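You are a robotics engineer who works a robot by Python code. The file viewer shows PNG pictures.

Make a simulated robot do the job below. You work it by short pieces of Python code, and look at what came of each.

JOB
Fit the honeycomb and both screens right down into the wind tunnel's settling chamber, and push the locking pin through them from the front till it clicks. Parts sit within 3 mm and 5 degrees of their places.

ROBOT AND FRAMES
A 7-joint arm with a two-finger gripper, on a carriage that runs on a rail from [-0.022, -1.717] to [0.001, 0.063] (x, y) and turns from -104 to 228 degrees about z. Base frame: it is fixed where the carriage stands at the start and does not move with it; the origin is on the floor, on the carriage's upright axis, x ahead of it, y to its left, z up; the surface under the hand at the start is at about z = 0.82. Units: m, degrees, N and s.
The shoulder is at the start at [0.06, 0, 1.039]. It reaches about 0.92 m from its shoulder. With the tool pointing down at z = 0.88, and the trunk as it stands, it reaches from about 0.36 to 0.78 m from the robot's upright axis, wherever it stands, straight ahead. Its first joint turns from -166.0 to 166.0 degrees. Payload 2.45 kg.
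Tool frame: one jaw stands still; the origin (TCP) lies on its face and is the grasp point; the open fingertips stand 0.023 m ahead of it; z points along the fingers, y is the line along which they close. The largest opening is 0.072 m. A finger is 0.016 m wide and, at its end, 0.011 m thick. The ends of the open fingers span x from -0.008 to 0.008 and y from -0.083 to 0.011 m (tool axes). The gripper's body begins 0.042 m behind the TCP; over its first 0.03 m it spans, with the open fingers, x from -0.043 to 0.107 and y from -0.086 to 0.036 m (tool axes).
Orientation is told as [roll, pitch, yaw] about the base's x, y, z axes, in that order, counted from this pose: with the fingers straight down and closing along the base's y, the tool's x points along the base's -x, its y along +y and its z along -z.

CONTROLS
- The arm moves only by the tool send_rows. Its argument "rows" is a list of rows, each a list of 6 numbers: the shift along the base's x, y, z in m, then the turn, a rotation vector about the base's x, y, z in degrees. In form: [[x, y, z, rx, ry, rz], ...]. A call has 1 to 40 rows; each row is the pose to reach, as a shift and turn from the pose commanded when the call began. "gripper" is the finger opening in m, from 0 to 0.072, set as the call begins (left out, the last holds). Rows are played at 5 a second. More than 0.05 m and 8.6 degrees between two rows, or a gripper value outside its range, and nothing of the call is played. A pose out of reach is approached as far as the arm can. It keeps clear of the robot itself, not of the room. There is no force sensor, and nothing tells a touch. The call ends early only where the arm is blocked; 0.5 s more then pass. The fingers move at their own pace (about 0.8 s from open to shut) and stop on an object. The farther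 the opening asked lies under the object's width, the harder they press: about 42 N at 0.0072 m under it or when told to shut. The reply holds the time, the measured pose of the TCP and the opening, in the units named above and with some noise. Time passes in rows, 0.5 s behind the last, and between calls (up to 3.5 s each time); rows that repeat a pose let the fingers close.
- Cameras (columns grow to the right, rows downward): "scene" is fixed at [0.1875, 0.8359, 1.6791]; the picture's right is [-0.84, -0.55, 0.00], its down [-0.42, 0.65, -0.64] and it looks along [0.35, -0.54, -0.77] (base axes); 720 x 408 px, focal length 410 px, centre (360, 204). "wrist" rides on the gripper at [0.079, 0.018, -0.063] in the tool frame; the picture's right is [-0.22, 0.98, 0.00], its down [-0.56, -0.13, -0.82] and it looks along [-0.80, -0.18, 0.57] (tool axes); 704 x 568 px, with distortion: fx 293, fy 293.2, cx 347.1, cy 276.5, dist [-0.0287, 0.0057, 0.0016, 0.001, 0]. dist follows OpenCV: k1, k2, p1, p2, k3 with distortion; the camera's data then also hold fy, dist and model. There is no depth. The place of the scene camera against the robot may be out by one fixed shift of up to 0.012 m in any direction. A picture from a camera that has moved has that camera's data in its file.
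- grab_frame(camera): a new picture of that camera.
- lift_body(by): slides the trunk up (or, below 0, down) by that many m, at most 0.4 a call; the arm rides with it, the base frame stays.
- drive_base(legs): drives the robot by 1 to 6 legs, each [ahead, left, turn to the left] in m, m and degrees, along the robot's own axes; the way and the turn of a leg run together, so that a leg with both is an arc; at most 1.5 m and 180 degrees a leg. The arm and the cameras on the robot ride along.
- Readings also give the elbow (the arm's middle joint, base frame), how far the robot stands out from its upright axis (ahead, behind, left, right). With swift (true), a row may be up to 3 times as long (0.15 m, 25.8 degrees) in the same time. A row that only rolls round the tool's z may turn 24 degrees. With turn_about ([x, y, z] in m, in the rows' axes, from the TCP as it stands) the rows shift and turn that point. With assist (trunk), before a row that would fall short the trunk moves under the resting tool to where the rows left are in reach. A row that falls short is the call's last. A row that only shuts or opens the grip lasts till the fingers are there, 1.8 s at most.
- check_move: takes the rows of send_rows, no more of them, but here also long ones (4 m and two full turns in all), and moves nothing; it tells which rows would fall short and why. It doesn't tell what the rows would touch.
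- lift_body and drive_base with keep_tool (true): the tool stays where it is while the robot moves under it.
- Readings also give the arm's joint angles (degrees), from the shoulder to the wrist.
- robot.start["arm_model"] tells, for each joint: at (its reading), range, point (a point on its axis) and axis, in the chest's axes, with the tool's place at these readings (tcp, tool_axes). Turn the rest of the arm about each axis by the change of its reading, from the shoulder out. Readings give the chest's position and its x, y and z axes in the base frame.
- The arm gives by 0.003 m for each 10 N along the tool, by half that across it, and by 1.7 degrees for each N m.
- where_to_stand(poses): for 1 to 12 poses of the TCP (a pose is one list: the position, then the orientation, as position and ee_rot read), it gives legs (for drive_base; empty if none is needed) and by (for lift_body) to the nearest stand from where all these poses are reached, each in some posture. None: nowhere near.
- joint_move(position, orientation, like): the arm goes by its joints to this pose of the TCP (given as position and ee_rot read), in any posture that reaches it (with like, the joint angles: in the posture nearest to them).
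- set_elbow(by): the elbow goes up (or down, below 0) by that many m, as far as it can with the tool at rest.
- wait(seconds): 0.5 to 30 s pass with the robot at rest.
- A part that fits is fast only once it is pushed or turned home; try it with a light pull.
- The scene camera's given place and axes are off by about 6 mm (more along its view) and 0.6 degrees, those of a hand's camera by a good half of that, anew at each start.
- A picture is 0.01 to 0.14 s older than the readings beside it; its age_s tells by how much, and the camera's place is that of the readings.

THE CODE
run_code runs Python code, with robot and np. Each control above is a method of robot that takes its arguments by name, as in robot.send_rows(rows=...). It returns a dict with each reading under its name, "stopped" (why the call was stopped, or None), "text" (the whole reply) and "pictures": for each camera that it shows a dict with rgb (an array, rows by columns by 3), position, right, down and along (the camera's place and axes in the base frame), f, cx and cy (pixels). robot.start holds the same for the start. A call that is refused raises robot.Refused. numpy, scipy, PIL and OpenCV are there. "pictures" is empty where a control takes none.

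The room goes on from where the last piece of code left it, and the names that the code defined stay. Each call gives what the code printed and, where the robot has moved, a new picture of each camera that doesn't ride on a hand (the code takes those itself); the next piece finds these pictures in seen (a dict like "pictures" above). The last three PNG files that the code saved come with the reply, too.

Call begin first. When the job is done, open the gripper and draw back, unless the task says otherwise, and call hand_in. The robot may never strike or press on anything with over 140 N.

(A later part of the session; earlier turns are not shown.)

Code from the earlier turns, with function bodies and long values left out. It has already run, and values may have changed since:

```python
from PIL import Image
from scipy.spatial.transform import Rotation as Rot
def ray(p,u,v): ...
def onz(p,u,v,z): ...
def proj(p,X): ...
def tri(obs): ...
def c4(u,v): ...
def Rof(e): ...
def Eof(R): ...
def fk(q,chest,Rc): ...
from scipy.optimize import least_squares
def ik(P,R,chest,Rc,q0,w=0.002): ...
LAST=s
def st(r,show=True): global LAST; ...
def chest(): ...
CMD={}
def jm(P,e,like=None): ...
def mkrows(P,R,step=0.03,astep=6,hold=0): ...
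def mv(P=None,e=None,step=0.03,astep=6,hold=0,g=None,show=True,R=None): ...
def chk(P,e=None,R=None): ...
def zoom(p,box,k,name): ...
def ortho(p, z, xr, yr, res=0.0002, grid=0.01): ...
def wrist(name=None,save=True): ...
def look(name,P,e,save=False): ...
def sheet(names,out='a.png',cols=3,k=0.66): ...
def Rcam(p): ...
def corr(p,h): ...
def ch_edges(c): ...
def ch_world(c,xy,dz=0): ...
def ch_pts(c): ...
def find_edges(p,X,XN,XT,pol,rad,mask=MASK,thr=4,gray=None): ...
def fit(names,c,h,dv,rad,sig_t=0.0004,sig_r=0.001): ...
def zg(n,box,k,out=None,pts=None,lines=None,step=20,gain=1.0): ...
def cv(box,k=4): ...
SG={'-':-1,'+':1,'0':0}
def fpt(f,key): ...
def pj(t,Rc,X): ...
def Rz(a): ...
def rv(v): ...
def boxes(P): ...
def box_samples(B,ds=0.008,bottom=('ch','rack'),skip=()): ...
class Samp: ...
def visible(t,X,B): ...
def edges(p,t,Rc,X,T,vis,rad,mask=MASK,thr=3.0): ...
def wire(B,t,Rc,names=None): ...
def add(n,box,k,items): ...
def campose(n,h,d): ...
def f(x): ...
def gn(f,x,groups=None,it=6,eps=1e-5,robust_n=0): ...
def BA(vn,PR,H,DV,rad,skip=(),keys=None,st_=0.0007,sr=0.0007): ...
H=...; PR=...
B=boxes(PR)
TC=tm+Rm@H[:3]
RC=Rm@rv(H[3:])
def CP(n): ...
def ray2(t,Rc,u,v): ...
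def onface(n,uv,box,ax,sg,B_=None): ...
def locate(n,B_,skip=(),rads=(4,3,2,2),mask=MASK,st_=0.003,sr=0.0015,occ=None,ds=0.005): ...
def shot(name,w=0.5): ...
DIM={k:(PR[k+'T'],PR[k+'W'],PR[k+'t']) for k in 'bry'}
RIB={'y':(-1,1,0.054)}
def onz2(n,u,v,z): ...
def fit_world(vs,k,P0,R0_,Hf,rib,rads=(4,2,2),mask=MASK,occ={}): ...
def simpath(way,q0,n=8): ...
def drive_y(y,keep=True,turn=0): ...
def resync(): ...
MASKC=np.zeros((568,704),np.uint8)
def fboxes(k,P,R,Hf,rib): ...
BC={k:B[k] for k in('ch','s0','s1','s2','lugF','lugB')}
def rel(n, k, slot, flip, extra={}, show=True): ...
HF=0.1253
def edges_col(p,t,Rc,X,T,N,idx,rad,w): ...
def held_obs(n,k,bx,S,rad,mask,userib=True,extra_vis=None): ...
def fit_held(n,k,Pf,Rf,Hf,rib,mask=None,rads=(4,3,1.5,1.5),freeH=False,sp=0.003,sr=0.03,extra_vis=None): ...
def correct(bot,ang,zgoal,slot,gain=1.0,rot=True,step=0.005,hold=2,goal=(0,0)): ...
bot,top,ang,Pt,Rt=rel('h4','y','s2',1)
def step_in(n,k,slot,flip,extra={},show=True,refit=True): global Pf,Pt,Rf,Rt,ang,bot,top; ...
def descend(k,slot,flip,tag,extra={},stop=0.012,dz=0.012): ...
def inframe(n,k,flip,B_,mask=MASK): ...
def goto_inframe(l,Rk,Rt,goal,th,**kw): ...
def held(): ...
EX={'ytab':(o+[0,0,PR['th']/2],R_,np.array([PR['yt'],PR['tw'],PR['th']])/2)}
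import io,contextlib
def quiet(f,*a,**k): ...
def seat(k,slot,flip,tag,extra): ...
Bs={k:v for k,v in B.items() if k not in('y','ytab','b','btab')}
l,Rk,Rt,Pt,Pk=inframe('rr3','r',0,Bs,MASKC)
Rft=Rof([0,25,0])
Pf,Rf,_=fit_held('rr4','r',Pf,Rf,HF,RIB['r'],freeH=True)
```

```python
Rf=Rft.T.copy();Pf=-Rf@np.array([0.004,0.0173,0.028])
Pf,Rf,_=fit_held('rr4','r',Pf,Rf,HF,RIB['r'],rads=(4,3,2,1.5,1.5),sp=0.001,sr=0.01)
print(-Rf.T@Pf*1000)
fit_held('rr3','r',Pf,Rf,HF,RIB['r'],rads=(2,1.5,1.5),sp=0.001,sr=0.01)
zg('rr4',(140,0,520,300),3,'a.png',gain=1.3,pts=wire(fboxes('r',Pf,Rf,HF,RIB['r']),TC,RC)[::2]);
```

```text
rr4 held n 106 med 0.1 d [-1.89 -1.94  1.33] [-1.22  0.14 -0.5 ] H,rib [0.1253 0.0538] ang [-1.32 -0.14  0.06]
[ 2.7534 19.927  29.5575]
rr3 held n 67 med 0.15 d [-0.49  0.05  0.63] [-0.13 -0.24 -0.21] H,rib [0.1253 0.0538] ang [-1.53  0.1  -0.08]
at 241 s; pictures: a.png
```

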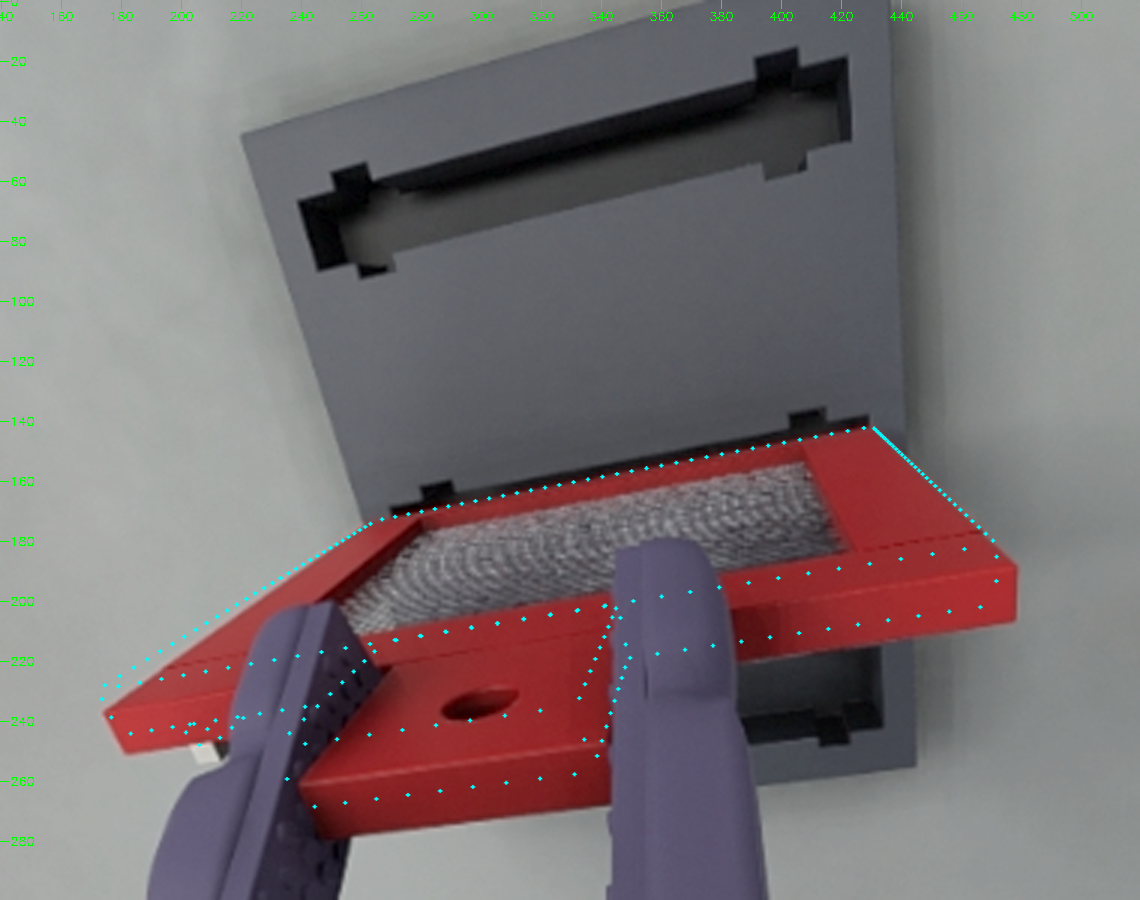

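```python
def solve_pts(k,items,Pf,Rf):
    T,W,tt=DIM[k]
    loc=lambda key:{'T':(SG[key[1]]*T/2,SG[key[2]]*W/2,0),'B':(SG[key[1]]*T/2,SG[key[2]]*W/2,-HF),'A':(SG[key[1]]*tt/2,SG[key[2]]*PR['tw']/2,PR['th']),'H':(SG[key[1]]*tt/2,0,0.0207)}[key[0]]
    Lc=np.array([loc(k_) for k_ in items]);uv=np.array(list(items.values()))
    r=least_squares(lambda x:(pj(TC,RC,Pf+x[:3]+Lc@(rv(x[3:])@Rf).T)-uv).ravel(),np.zeros(6),x_scale=0.001)
    P_,R_=Pf+r.x[:3],rv(r.x[3:])@Rf;print(r.fun.round(1),(-R_.T@P_*1000).round(1),Eof(R_.T).round(2));return P_,R_
c_=cv((140,0),3)
Pf,Rf=solve_pts('r',{'T--':c_(103,712),'T+-':c_(126,754),'T-+':c_(1018,566),'T++':c_(1016,621),'A--':c_(298,786),'A+-':c_(321,840),'H-0':c_(480,704),'B-+':c_(875,428)},Pf,Rf)
Pf,Rf,_=fit_held('rr4','r',Pf,Rf,HF,RIB['r'],rads=(2,1.5,1.5),sp=0.001,sr=0.01);print((-Rf.T@Pf*1000).round(1),Eof(Rf.T).round(2))
w=wire(fboxes('r',Pf,Rf,HF,RIB['r']),TC,RC)[::2]
Image.fromarray(np.vstack([zg(n,(150,120,500,300),3,gain=1.3,pts=w if n!='rr2' else None) for n in('rr2','rr3','rr4')])).save('a.png')
```

```text
[-0.  -0.3  0.3  0.7  0.1 -0.5  0.1  1.1 -0.4 -1.1  0.5  0.5 -0.3 -0.
 -0.3 -0.4] [-0.4 17.1 27.3] [-0.47 23.67 -0.09]
rr4 held n 187 med 0.13 d [ 0.01 -0.07  0.23] [0.2  0.12 0.14] H,rib [0.1253 0.0538] ang [-0.19 -1.45  0.15]
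[-0.4 17.1 27.6] [-0.21 23.55  0.06]
at 241 s; pictures: a.png
```

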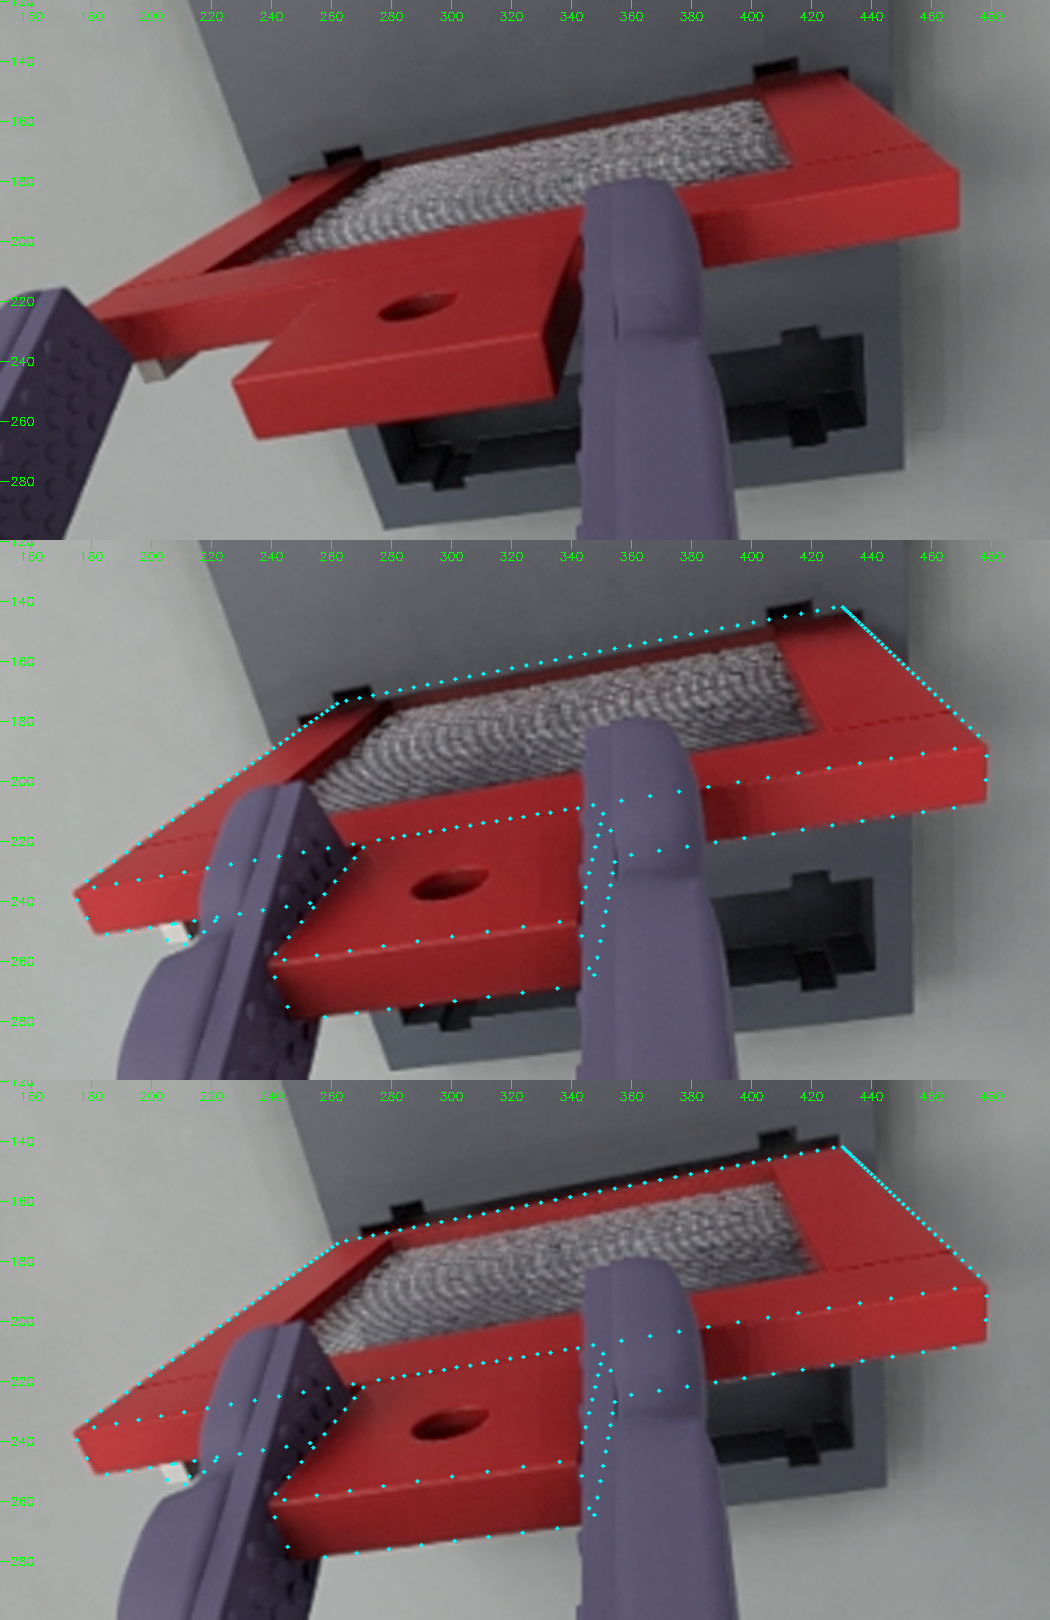

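```python
def slipcheck(n,k):
    shot(n);held();P_,R_,_=fit_held(n,k,Pf,Rf,HF,RIB[k],rads=(2,1.5,1.5),sp=0.001,sr=0.01);assert np.linalg.norm(P_-Pf)<0.001
mv([0.56,0.21,1.025],[0,23.6,-0.6],step=0.015)
mv([0.49,0.30,1.022],step=0.015);slipcheck('rr5','r')
mv([0.49,0.33,1.015],[0,23.6,90],astep=3);slipcheck('rr6','r')
mv([0.50,0.36,1.015],[0,23.6,179.5],astep=3);slipcheck('rr7','r')
chk([0.708,0.436,1.165])
```

```text
t 242.9 pos [0.56, 0.2102, 1.0237] rot [0.1, 23.8, -1.0] g 0.0352 q [-1.6, 45.9, -24.9, 83.1, -8.3, 95.2, -31.1] stop None
   err mm [ 0.   0.2 -1.3] deg [ 0.09  0.2  -0.44]
t 244.9 pos [0.4916, 0.3002, 1.0215] rot [0.1, 23.8, -1.0] g 0.0352 q [-13.8, 41.5, -25.1, 93.2, -1.5, 87.8, -20.7] stop None
   err mm [ 1.6  0.2 -0.5] deg [ 0.09  0.2  -0.44]
rr5 held n 190 med 0.15 d [ 0.16  0.05 -0.2 ] [ 0.08 -0.08  0.03] H,rib [0.1253 0.0538] ang [-0.11 -1.36  0.14]
t 251.9 pos [0.4889, 0.3306, 1.0144] rot [0.2, 23.7, 90.0] g 0.0352 q [-19.1, 38.7, -11.9, 96.6, -33.2, 70.2, -67.0] stop None
   err mm [-1.1  0.6 -0.6] deg [-0.1   0.18 -0.08]
rr6 held n 183 med 0.14 d [ 0.06  0.15 -0.05] [ 0.02 -0.08  0.04] H,rib [0.1253 0.0538] ang [-0.15 -1.37  0.17]
t 258.7 pos [0.5011, 0.3572, 1.0128] rot [0.1, 23.5, 179.0] g 0.0352 q [-7.8, 30.4, 4.6, 113.0, -51.1, 27.5, -110.7] stop None
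   err mm [ 1.1 -2.8 -2.2] deg [-0.09  0.1  -0.54]
rr7 held n 166 med 0.13 d [ 0.06  0.09 -0.02] [ 0.07 -0.13  0.02] H,rib [0.1253 0.0538] ang [-0.11 -1.32  0.14]
every row is in reach
at 259 s; pictures: scene
```

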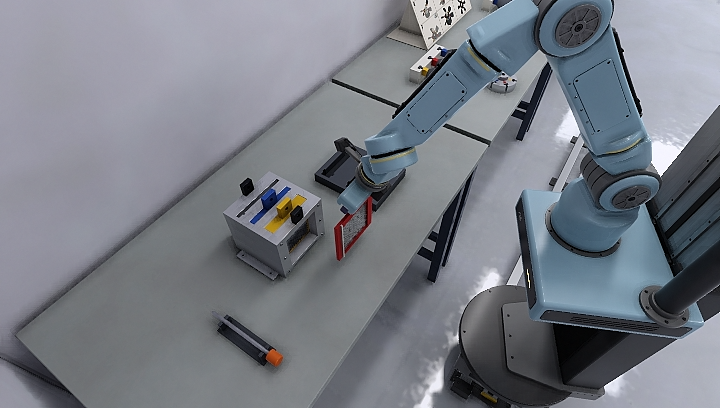

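```python
mv([0.52,0.436,1.165],step=0.018);held()
chk([0.714,0.4368,1.165])
mv([0.714,0.4368,1.165],step=0.016);held()
mv([0.714,0.4368,1.133],step=0.008,hold=2);held()
o,R_,_=B['s1'];EX['btab']=(o+[0,0,PR['th']/2],R_,np.array([PR['bt'],PR['tw'],PR['th']])/2)
step_in('rr8','r','s0',1,EX)
```

```text
t 261.6 pos [0.5194, 0.434, 1.165] rot [-0.1, 23.4, 178.9] g 0.0352 q [-7.1, 27.0, 14.0, 88.4, -45.5, 60.3, -135.8] stop None
   err mm [-0.6 -2.   0. ] deg [ 0.09  0.2  -0.56]
every row is in reach
t 264.7 pos [0.7153, 0.4366, 1.165] rot [0.4, 23.7, 179.6] g 0.0352 q [-3.4, 57.8, 11.1, 28.5, -49.4, 89.0, -170.6] stop None
   err mm [ 1.3 -0.2  0. ] deg [-0.37 -0.1  -0.06]
t 265.9 pos [0.7141, 0.4373, 1.1317] rot [0.4, 23.7, 179.7] g 0.0352 q [-2.3, 56.1, 12.2, 38.3, -47.7, 79.8, -163.9] stop None
   err mm [ 0.1  0.5 -1.3] deg [-0.37 -0.1   0.04]
rr8 held n 156 med 0.17 d [ 0.18  0.19 -0.05] [ 0.11 -0.16  0.09] H,rib [0.1253 0.0538] ang [-0.05 -1.28  0.19]
rr8 n 369 med 0.25 d [-3.4  0.1  1.5] [ 0.01 -0.74  0.03] TCP seen [0.7102 0.4374 1.134 ] [  0.39  24.31 179.66] seen-cmd [-3.8  0.6  1. ]
bottom [-0.52 -0.86 20.04] top [ -1.82   0.02 145.33] angles [-0.4  -0.59 -0.05]
at 266 s; pictures: scene, a.png
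```

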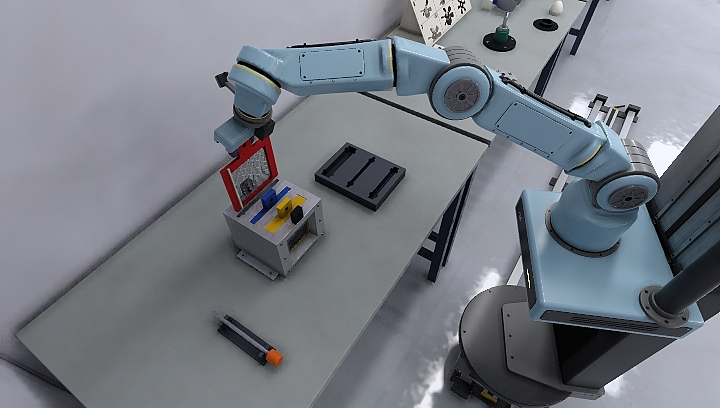

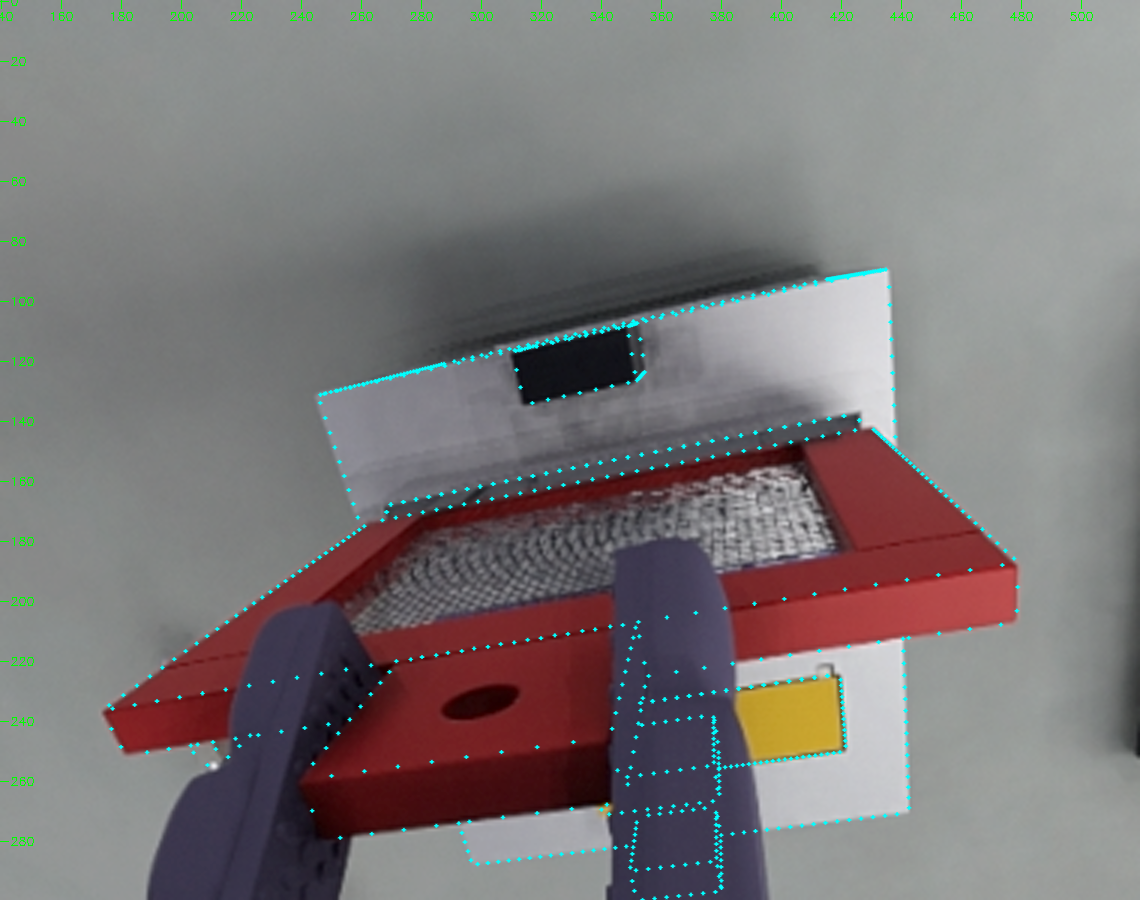

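```python
def rel(n,k,slot,flip,extra={},show=True):
    t,Rc=campose(n,H,np.zeros(6));Rt=Rc@RC.T;Pt=t-Rt@TC
    occ={**BC,**extra,**{a:(o,R,hs+0.001) for a,(o,R,hs) in fboxes(k,Pt+Rt@Pf,Rt@Rf,HF,RIB[k]).items()}}
    o,R,hs=BC['ch'];flat=dict(BC);flat['ch']=(o+[0,0,hs[2]],R,hs*[1,1,0]);flat['top']=flat.pop('ch')
    Pt,Rt=locate(n,{**flat,**extra},mask=MASKC,occ=occ,ds=0.003,rads=(4,3,2,1.5),sr=0.0006)
    o,R,_=B[slot];Pw=Pt+Rt@Pf;Rw=Rt@Rf
    bot=R.T@(Pw+Rw@[0,0,-HF]-o);top=R.T@(Pw-o);ang=Rot.from_matrix(R.T@Rw@Rz(np.pi*flip)).as_rotvec(degrees=True)
    print('bottom',(bot*1000).round(2),'top',(top*1000).round(2),'angles',ang.round(2))
    if show: zg(n,(140,0,520,300),3,'a.png',gain=1.2,pts=np.vstack([wire({**BC,**extra,**fboxes(k,Pw,Rw,HF,RIB[k])},*CP(n))[::2]]))
    return bot,top,ang,Pt,Rt
bot,top,ang,Pt,Rt=rel('rr8','r','s0',1,EX)
correct(bot,ang,0.005,'s0',gain=0.8)
step_in('rr9','r','s0',1,EX)
correct(bot,ang,0.0015,'s0',rot=False,step=0.002,gain=0.7)
step_in('rr10','r','s0',1,EX)
```

```text
rr8 n 251 med 0.16 d [-0.4  0.  -0.6] [ 0.01 -0.02 -0.01] TCP seen [0.712  0.4373 1.1324] [  0.4   23.59 179.62] seen-cmd [-2.   0.5 -0.6]
bottom [-0.55 -0.94 18.46] top [ -0.28  -0.03 143.76] angles [-0.42  0.12 -0.1 ]
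t 267.5 pos [0.714, 0.4346, 1.1178] rot [-0.2, 23.9, 179.3] g 0.0352 q [-1.6, 55.5, 12.7, 42.1, -46.8, 75.5, -161.0] stop None
   err mm [-0.2 -2.1 -1.6] deg [-0.15 -0.2  -0.2 ]
rr9 held n 160 med 0.22 d [ 0.04  0.07 -0.05] [ 0.02 -0.08  0.04] H,rib [0.1253 0.0538] ang [-0.01 -1.21  0.22]
rr9 n 230 med 0.17 d [ 0.2 -0.8  0.5] [ 0.01 -0.02 -0.02] TCP seen [0.7117 0.4363 1.1188] [ -0.26  23.8  179.32] seen-cmd [-2.5 -0.3 -0.7]
bottom [-0.43 -0.26  5.02] top [ -0.44  -0.76 130.32] angles [ 0.23 -0.   -0.16]
t 268.9 pos [0.7143, 0.4358, 1.1138] rot [-0.2, 23.9, 179.3] g 0.0352 q [-1.6, 55.7, 12.8, 42.4, -46.7, 75.0, -160.7] stop None
   err mm [-0.2 -1.  -2.1] deg [-0.15 -0.2  -0.2 ]
rr10 held n 153 med 0.21 d [ 0.05 -0.   -0.06] [-0.01 -0.03 -0.01] H,rib [0.1253 0.0538] ang [-0.02 -1.18  0.21]
rr10 n 214 med 0.16 d [-0.5 -1.5 -0.8] [ 0.01 -0.02  0.01] TCP seen [0.7123 0.4365 1.1147] [ -0.29  23.81 179.29] seen-cmd [-2.2 -0.4 -1.2]
bottom [ 0.16 -0.06  1.03] top [  0.19  -0.59 126.33] angles [ 0.24  0.01 -0.17]
at 269 s; pictures: scene, a.png
```

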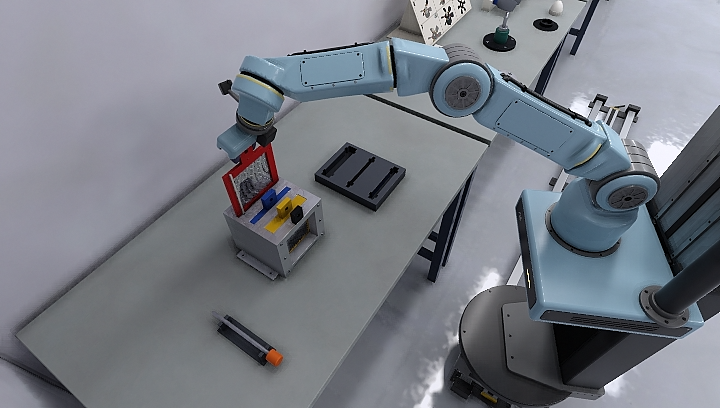

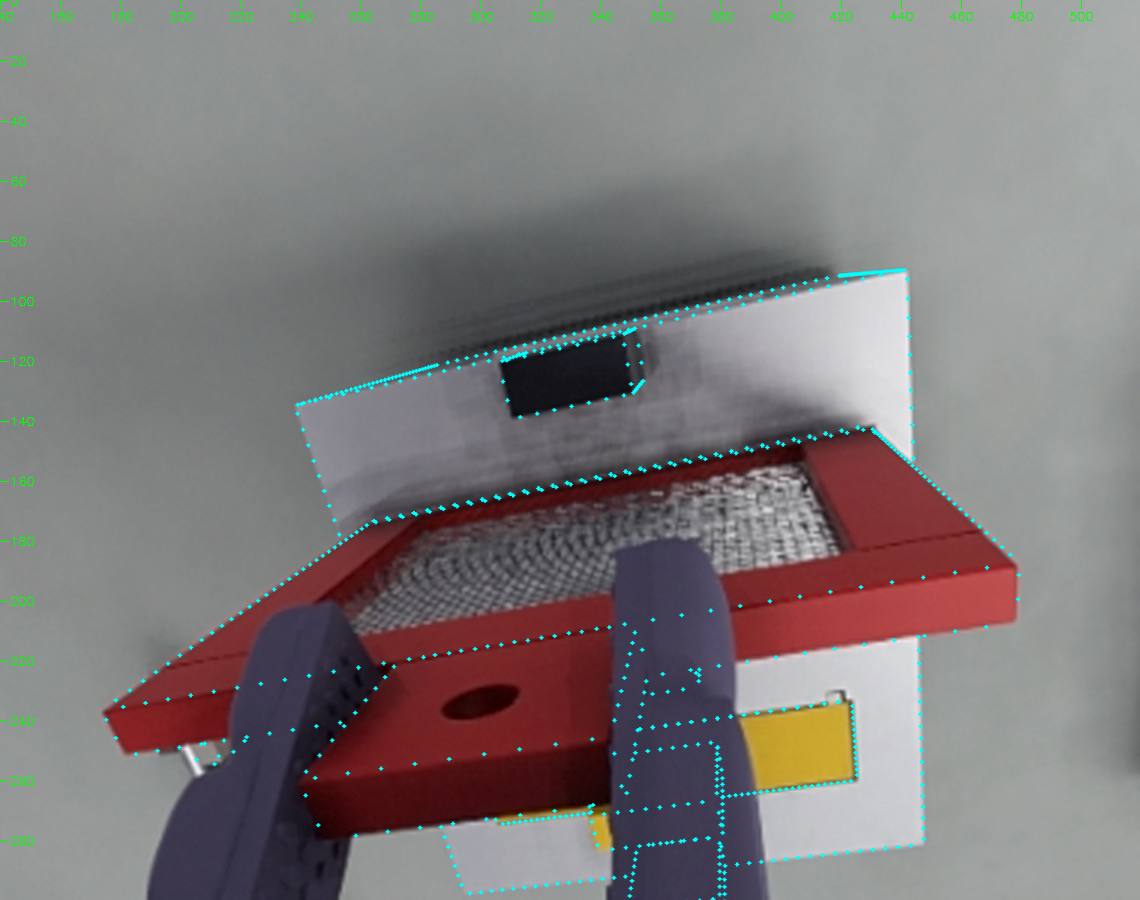

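```python
mv(CMD['P']+[0,0,-0.0055],step=0.001,hold=1)
step_in('rr11','r','s0',1,EX)
```

```text
t 270.9 pos [0.7128, 0.4362, 1.1101] rot [-0.2, 23.8, 179.4] g 0.0352 q [-1.6, 55.9, 12.8, 42.6, -46.6, 74.7, -160.5] stop None
   err mm [-1.7 -0.6 -0.3] deg [-0.15 -0.1  -0.1 ]
rr11 held n 123 med 0.11 d [-0.15 -0.17  0.19] [ 0.02  0.16 -0.07] H,rib [0.1253 0.0538] ang [-0.03 -1.34  0.14]
rr11 n 254 med 0.17 d [ 0.6 -0.4 -0.5] [ 0.   -0.02  0.05] TCP seen [0.7125 0.437  1.1111] [ -0.25  23.7  179.32] seen-cmd [-2.   0.1  0.7]
bottom [ 0.28  0.5  -2.81] top [  0.18   0.05 122.48] angles [ 0.2  -0.05 -0.08]
at 271 s; pictures: scene, a.png
```

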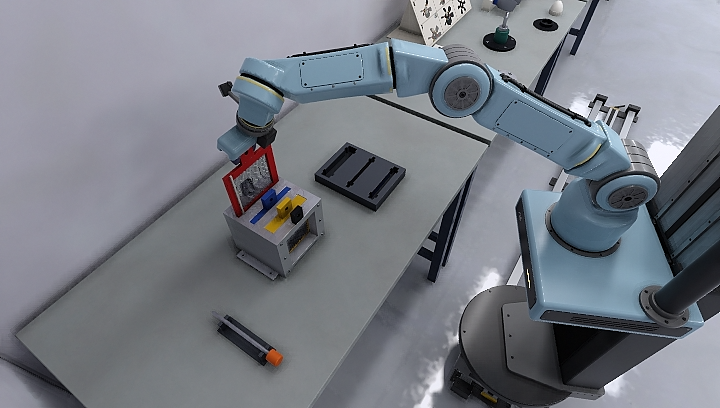

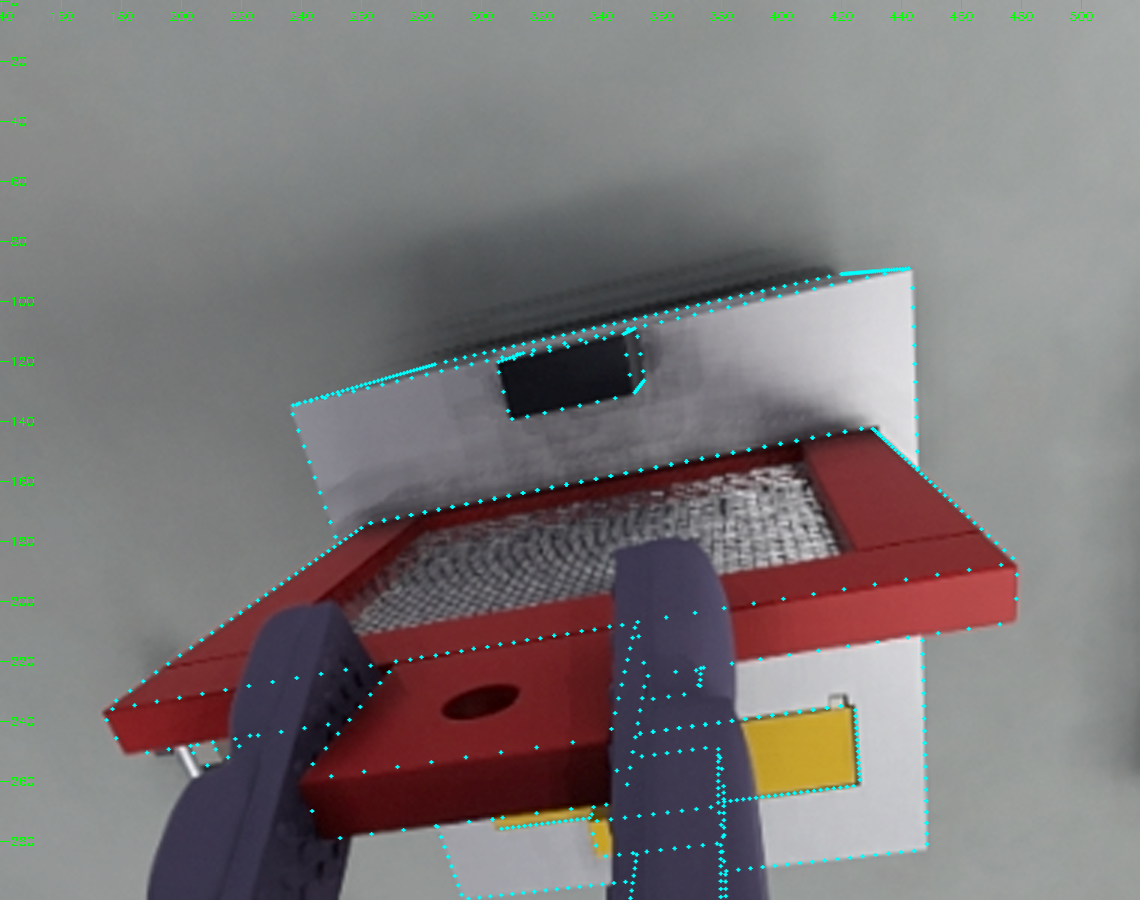

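```python
mv(CMD['P']+[0,0,-0.004],step=0.001,hold=1)
step_in('rr12','r','s0',1,EX)
if bot[2]<-0.0058:
    quiet(descend,'r','s0',1,'hr',EX)
    if top[2]<0.0135: quiet(seat,'r','s0',1,'hrz',EX)
print(LAST['position'],LAST['grip_width'])
```

```text
t 272.5 pos [0.7134, 0.4364, 1.1067] rot [-0.2, 23.8, 179.4] g 0.0352 q [-1.5, 56.0, 12.8, 43.2, -46.5, 73.9, -160.0] stop None
   err mm [-1.1 -0.4  0.3] deg [-0.15 -0.1  -0.1 ]
rr12 held n 118 med 0.11 d [-0.04  0.01  0.05] [0.01 0.   0.  ] H,rib [0.1253 0.0538] ang [-0.02 -1.35  0.14]
rr12 n 258 med 0.14 d [ 0.5 -0.2 -0.1] [ 0.01 -0.02 -0.  ] TCP seen [0.7126 0.4372 1.1071] [ -0.21  23.69 179.37] seen-cmd [-2.   0.4  0.6]
bottom [ 0.31  0.65 -6.91] top [  0.23   0.28 118.39] angles [ 0.17 -0.03 -0.06]
bottom [  0.29   0.56 -19.66] top [  0.05   0.03 105.64] angles [ 0.24 -0.11 -0.14]
bottom [  0.23   0.67 -30.91] top [-0.03 -0.08 94.39] angles [ 0.34 -0.12 -0.1 ]
bottom [  0.26   0.63 -43.09] top [-0.05  0.13 82.21] angles [ 0.23 -0.14 -0.08]
bottom [  0.41   0.65 -55.64] top [-0.15  0.22 69.65] angles [ 0.2  -0.25 -0.04]
bottom [  0.66  -0.03 -67.73] top [-0.17 -0.36 57.56] angles [ 0.15 -0.38 -0.06]
bottom [  0.81  -0.32 -79.64] top [-0.12 -0.35 45.66] angles [ 0.02 -0.42  0.07]
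bottom [  1.49   0.09 -91.89] top [-0.07  0.66 33.4 ] angles [-0.26 -0.71  0.1 ]
bottom [   1.33    0.49 -104.29] top [-0.27  0.77 21.  ] angles [-0.13 -0.73  0.25]
bottom [   1.33   -0.09 -113.65] top [-0.48  0.05 11.64] angles [-0.07 -0.83  0.18]
bottom [   1.33   -0.09 -113.65] top [-0.48  0.05 11.64] angles [-0.07 -0.83  0.18]
bottom [   1.38    0.25 -119.15] top [-0.25  0.31  6.14] angles [-0.03 -0.75  0.23]
bottom [   1.54    0.01 -123.27] top [-0.11  0.05  2.02] angles [-0.02 -0.76  0.25]
bottom [   1.52    0.04 -124.59] top [-0.12  0.05  0.7 ] angles [-0.01 -0.75  0.27]
bottom [   1.46   -0.02 -125.93] top [-0.16  0.03 -0.65] angles [-0.03 -0.74  0.24]
bottom [   1.56   -0.1  -126.08] top [-0.41  0.14 -0.8 ] angles [-0.11 -0.9   0.29]
stalled
[0.7141, 0.4356, 0.9876] 0.0352
at 295 s; pictures: scene, a.png
```

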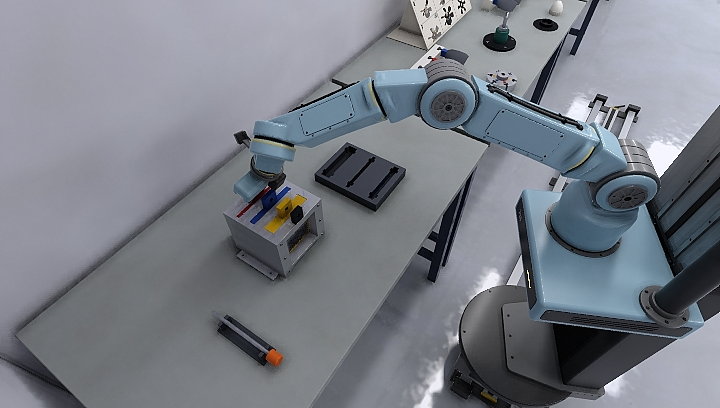

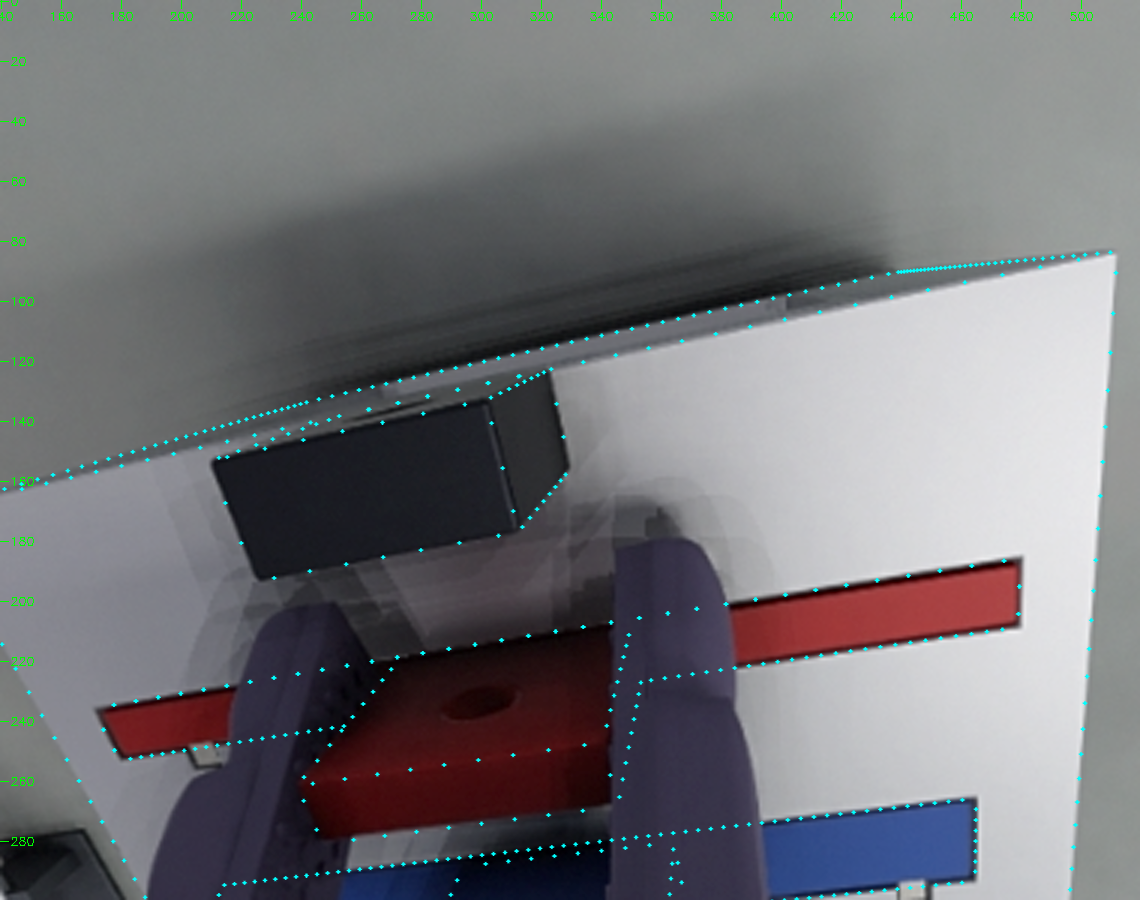

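```python
mv(CMD['P']+[0,0,0.0015],hold=0,show=False)
mv(hold=4,g=0.05,show=False)
mv(CMD['P']+[0,-0.003,0],hold=0,show=False)
mv(CMD['P']+[0,0,0.07],step=0.012,g=0.072)
look('p0',[0.66,0.43,1.07],[0,35,180])
look('p1',[0.55,0.60,1.04],[0,45,180])
look('p2',[0.52,0.63,0.98],[0,40,200])
look('p3',[0.47,0.58,0.96],[0,30,150])
sheet(['p0','p1','p2','p3'],cols=2,k=1.0)
```

```text
t 298.9 pos [0.7157, 0.4331, 1.056] rot [-0.1, 23.9, 179.4] g 0.0724 q [-0.7, 57.0, 12.9, 50.2, -45.6, 64.7, -153.8] stop None
   err mm [ 0.9  0.  -0.9] deg [-0.24 -0.2  -0.14]
t 299.7 pos [0.6598, 0.4279, 1.0699] rot [0.1, 35.2, 180.0] g 0.0724 q [-6.5, 43.9, 5.1, 77.2, -51.7, 41.4, -127.4] stop None
   err mm [-0.2 -2.1 -0.1] deg [-0.08 -0.2  -0.06]
t 302.3 pos [0.5501, 0.5992, 1.0397] rot [-0.2, 44.9, 179.8] g 0.0724 q [-32.9, 50.9, -6.8, 72.2, -63.1, 46.9, -101.9] stop None
   err mm [ 0.1 -0.8 -0.3] deg [ 0.14  0.1  -0.06]
t 304.1 pos [0.5198, 0.629, 0.9787] rot [0.3, 40.0, -159.8] g 0.0724 q [-30.2, 52.7, -0.5, 78.3, -64.9, 29.7, -104.7] stop None
   err mm [-0.2 -1.  -1.3] deg [-0.22 -0.08  0.01]
t 307.0 pos [0.4698, 0.5793, 0.9598] rot [0.2, 29.8, 149.9] g 0.0724 q [-35.1, 55.4, -4.0, 72.4, -50.5, 65.6, -90.5] stop None
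   err mm [-0.2 -0.7 -0.2] deg [-0.05  0.26 -0.2 ]
at 308 s; pictures: scene, a.png
```

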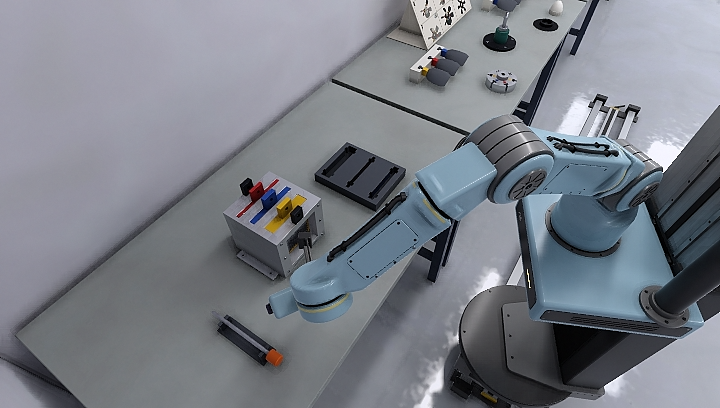

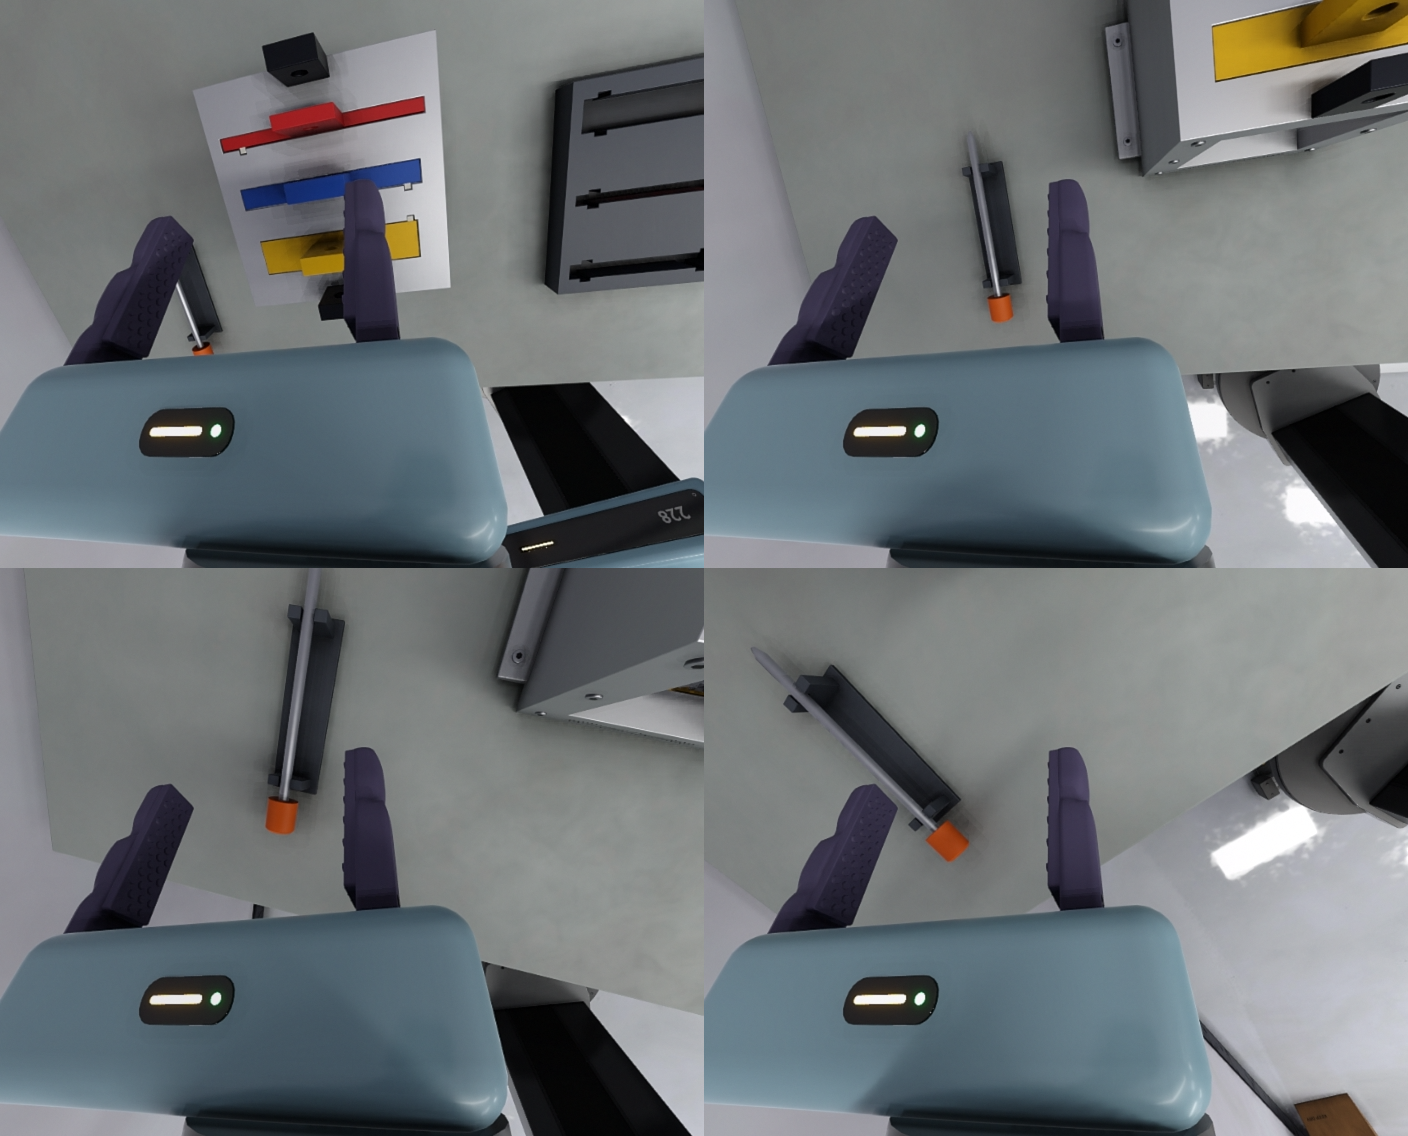

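```python
zg('p3',(30,60,290,310),4,'a.png',gain=1.2);zg('p1',(230,110,350,340),4,'b.png',gain=1.2);zg('c7',(390,210,570,290),6,'c.png',gain=1.2);
```

```text
at 308 s; pictures: a.png, b.png, c.png
```

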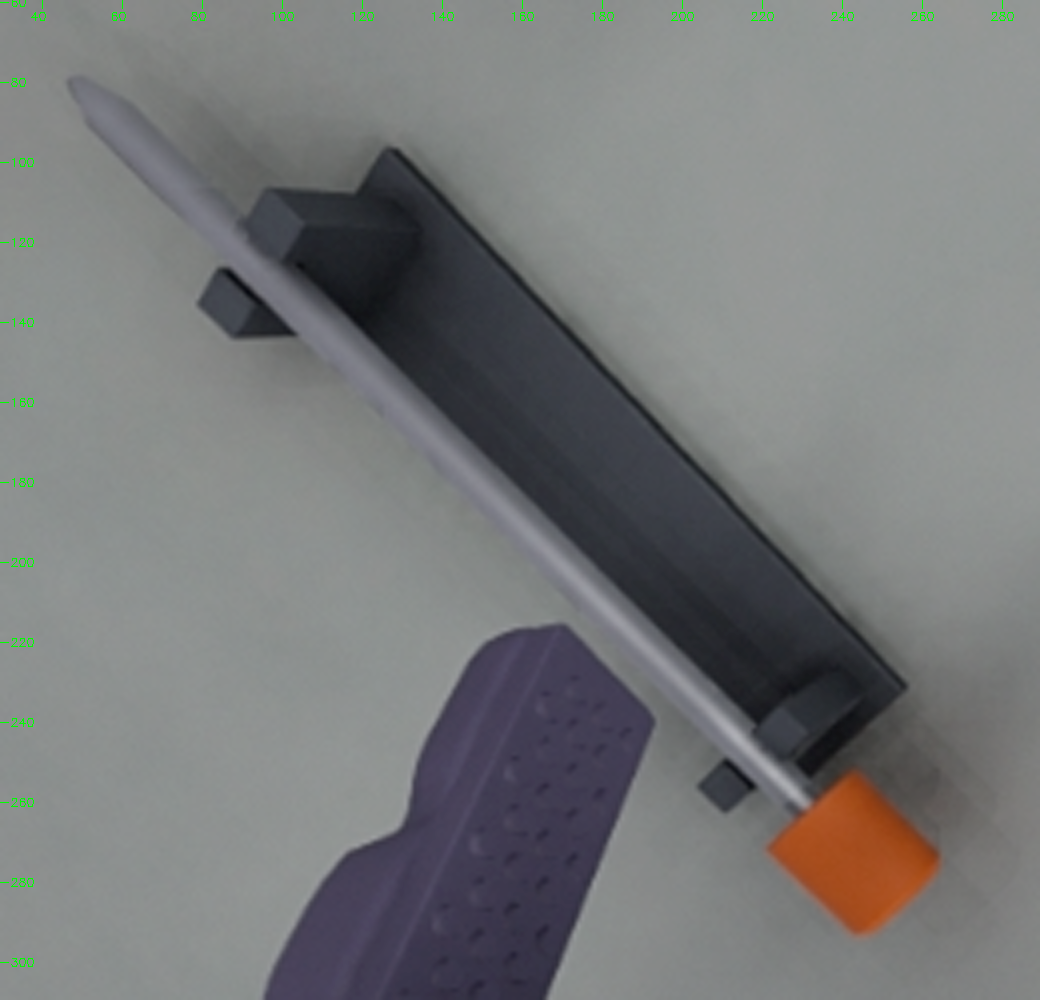

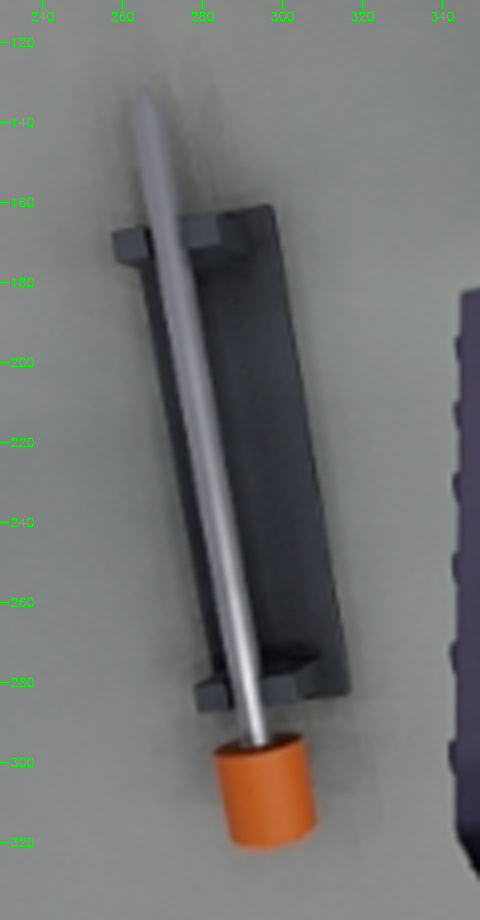

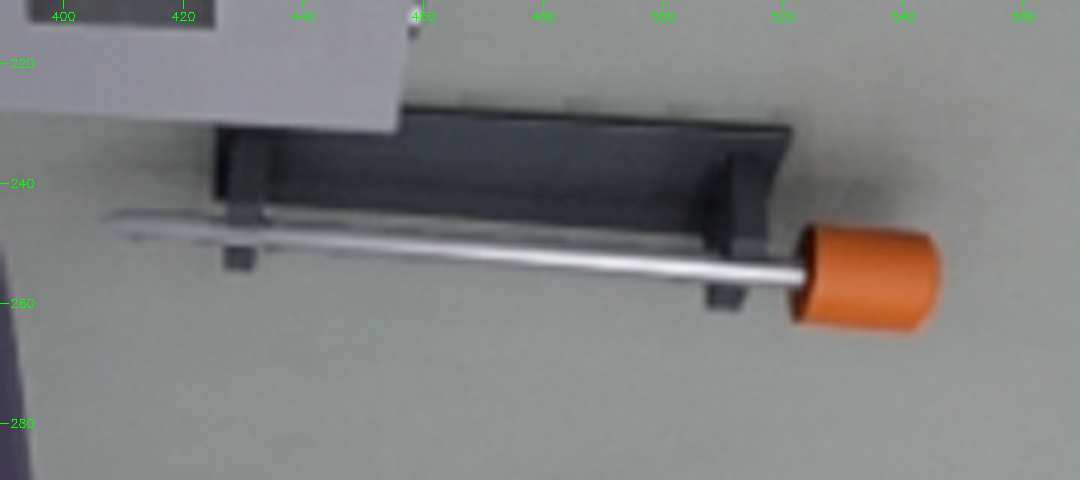

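```python
def tri2(obs):
    A=np.zeros((3,3));b=np.zeros(3)
    for n,uv in obs:
        o,d=ray2(*CP(n),*uv);M=np.eye(3)-np.outer(d,d);A+=M;b+=M@o
    X=np.linalg.solve(A,b);return X,[(pj(*CP(n),X[None])[0]-uv).round(1) for n,uv in obs]
BCX={**BC,**EX}
o,R_,_=B['s0'];EX['rtab']=(o+[0,0,PR['th']/2],R_,np.array([PR['rt'],PR['tw'],PR['th']])/2);BCX={**BC,**EX}
for n in('p0','p1'): locate(n,BCX,st_=0.001,sr=0.0006)
a_,b_,c_=cv((30,60),4),cv((230,110),4),cv((390,210),6)
tip,e=tri2([('p3',a_(72,80)),('p1',b_(144,86)),('c7',c_(104,221))]);print(tip,e)
kc,e=tri2([('p3',a_(856,854)),('p1',b_(266,793)),('c7',c_(866,278))]);print(kc,e)
jn,e=tri2([('p3',a_(811,810)),('p1',b_(258,745)),('c7',c_(803,275))]);print(jn,e)
print(np.linalg.norm(tip-jn),(tip-jn)/np.linalg.norm(tip-jn))
PD=dict(Rk=0.013,Lk=0.026,r=0.004,Ls=0.17,Lc=0.01,rt=0.0015)
def pin_sil(t,J,a,D,ns=30,smin=0.004):
    # silhouette samples: J junction, a axis (to the tip); returns points, tangents, outward normals, kind
    X=[];T=[];N=[];K=[]
    v=t-J;v=v-a*(v@a);dist=np.linalg.norm(v);v/=dist;w=np.cross(a,v)
    for kind,r,ss in((0,D['r'],np.linspace(smin,D['Ls']-D['Lc']-0.002,ns)),(1,D['Rk'],np.linspace(-D['Lk']+0.003,-0.003,8))):
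        c=r/dist
        for sg in(-1,1):
            n=v*c+sg*w*np.sqrt(1-c*c)
            for s_ in ss: X.append(J+a*s_+r*n);T.append(a);N.append(n);K.append(kind)
    for s_,sg in((0,1),(-D['Lk'],-1)):
        facing=((t-J-a*s_)@a)*sg>0
        for ph in np.radians(np.linspace(-65,65,9)):
            n=v*np.cos(ph)+w*np.sin(ph);tt=np.cross(a,n)
            if facing: n=-n
            X.append(J+a*s_+D['Rk']*n);T.append(tt);N.append(a*sg);K.append(2 if s_==0 else 3)
    return np.array(X),np.array(T),np.array(N),np.array(K)
ax=(tip-jn)/np.linalg.norm(tip-jn);PD['Ls']=np.linalg.norm(tip-jn)
Image.fromarray(np.hstack([zg(n,bx,3,pts=pj(*CP(n),pin_sil(CP(n)[0],jn,ax,PD)[0]),gain=1.2) for n,bx in(('p3',(30,60,290,310)),('p2',(230,30,360,280)),('p1',(230,100,350,350)))])).save('a.png')
```

```text
p0 n 332 med 0.18 d [-0.6 -1.1  0.2] [-0.01 -0.07  0.03] TCP seen [0.6577 0.4298 1.0712] [   0.18   35.04 -179.97] seen-cmd [-2.3 -0.2  1.2]
p1 n 143 med 0.13 d [ 1.2 -0.8  0. ] [0.01 0.02 0.01] TCP seen [0.5497 0.5993 1.0407] [ -0.22  44.84 179.63] seen-cmd [-0.3 -0.7  0.7]
[0.6578 0.6932 0.8519] [array([ 1.5, -0.6]), array([-0.3,  0.3]), array([-0.3,  0.4])]
[0.4794 0.6955 0.8516] [array([1.5, 0.1]), array([-0.1, -0.4]), array([-0.5,  0.5])]
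[0.4923 0.6954 0.8517] [array([ 0.8, -0.4]), array([-0.3,  0. ]), array([-0.2,  0.3])]
0.16546413663324636 [ 0.9999 -0.0133  0.0013]
at 308 s; pictures: a.png
```

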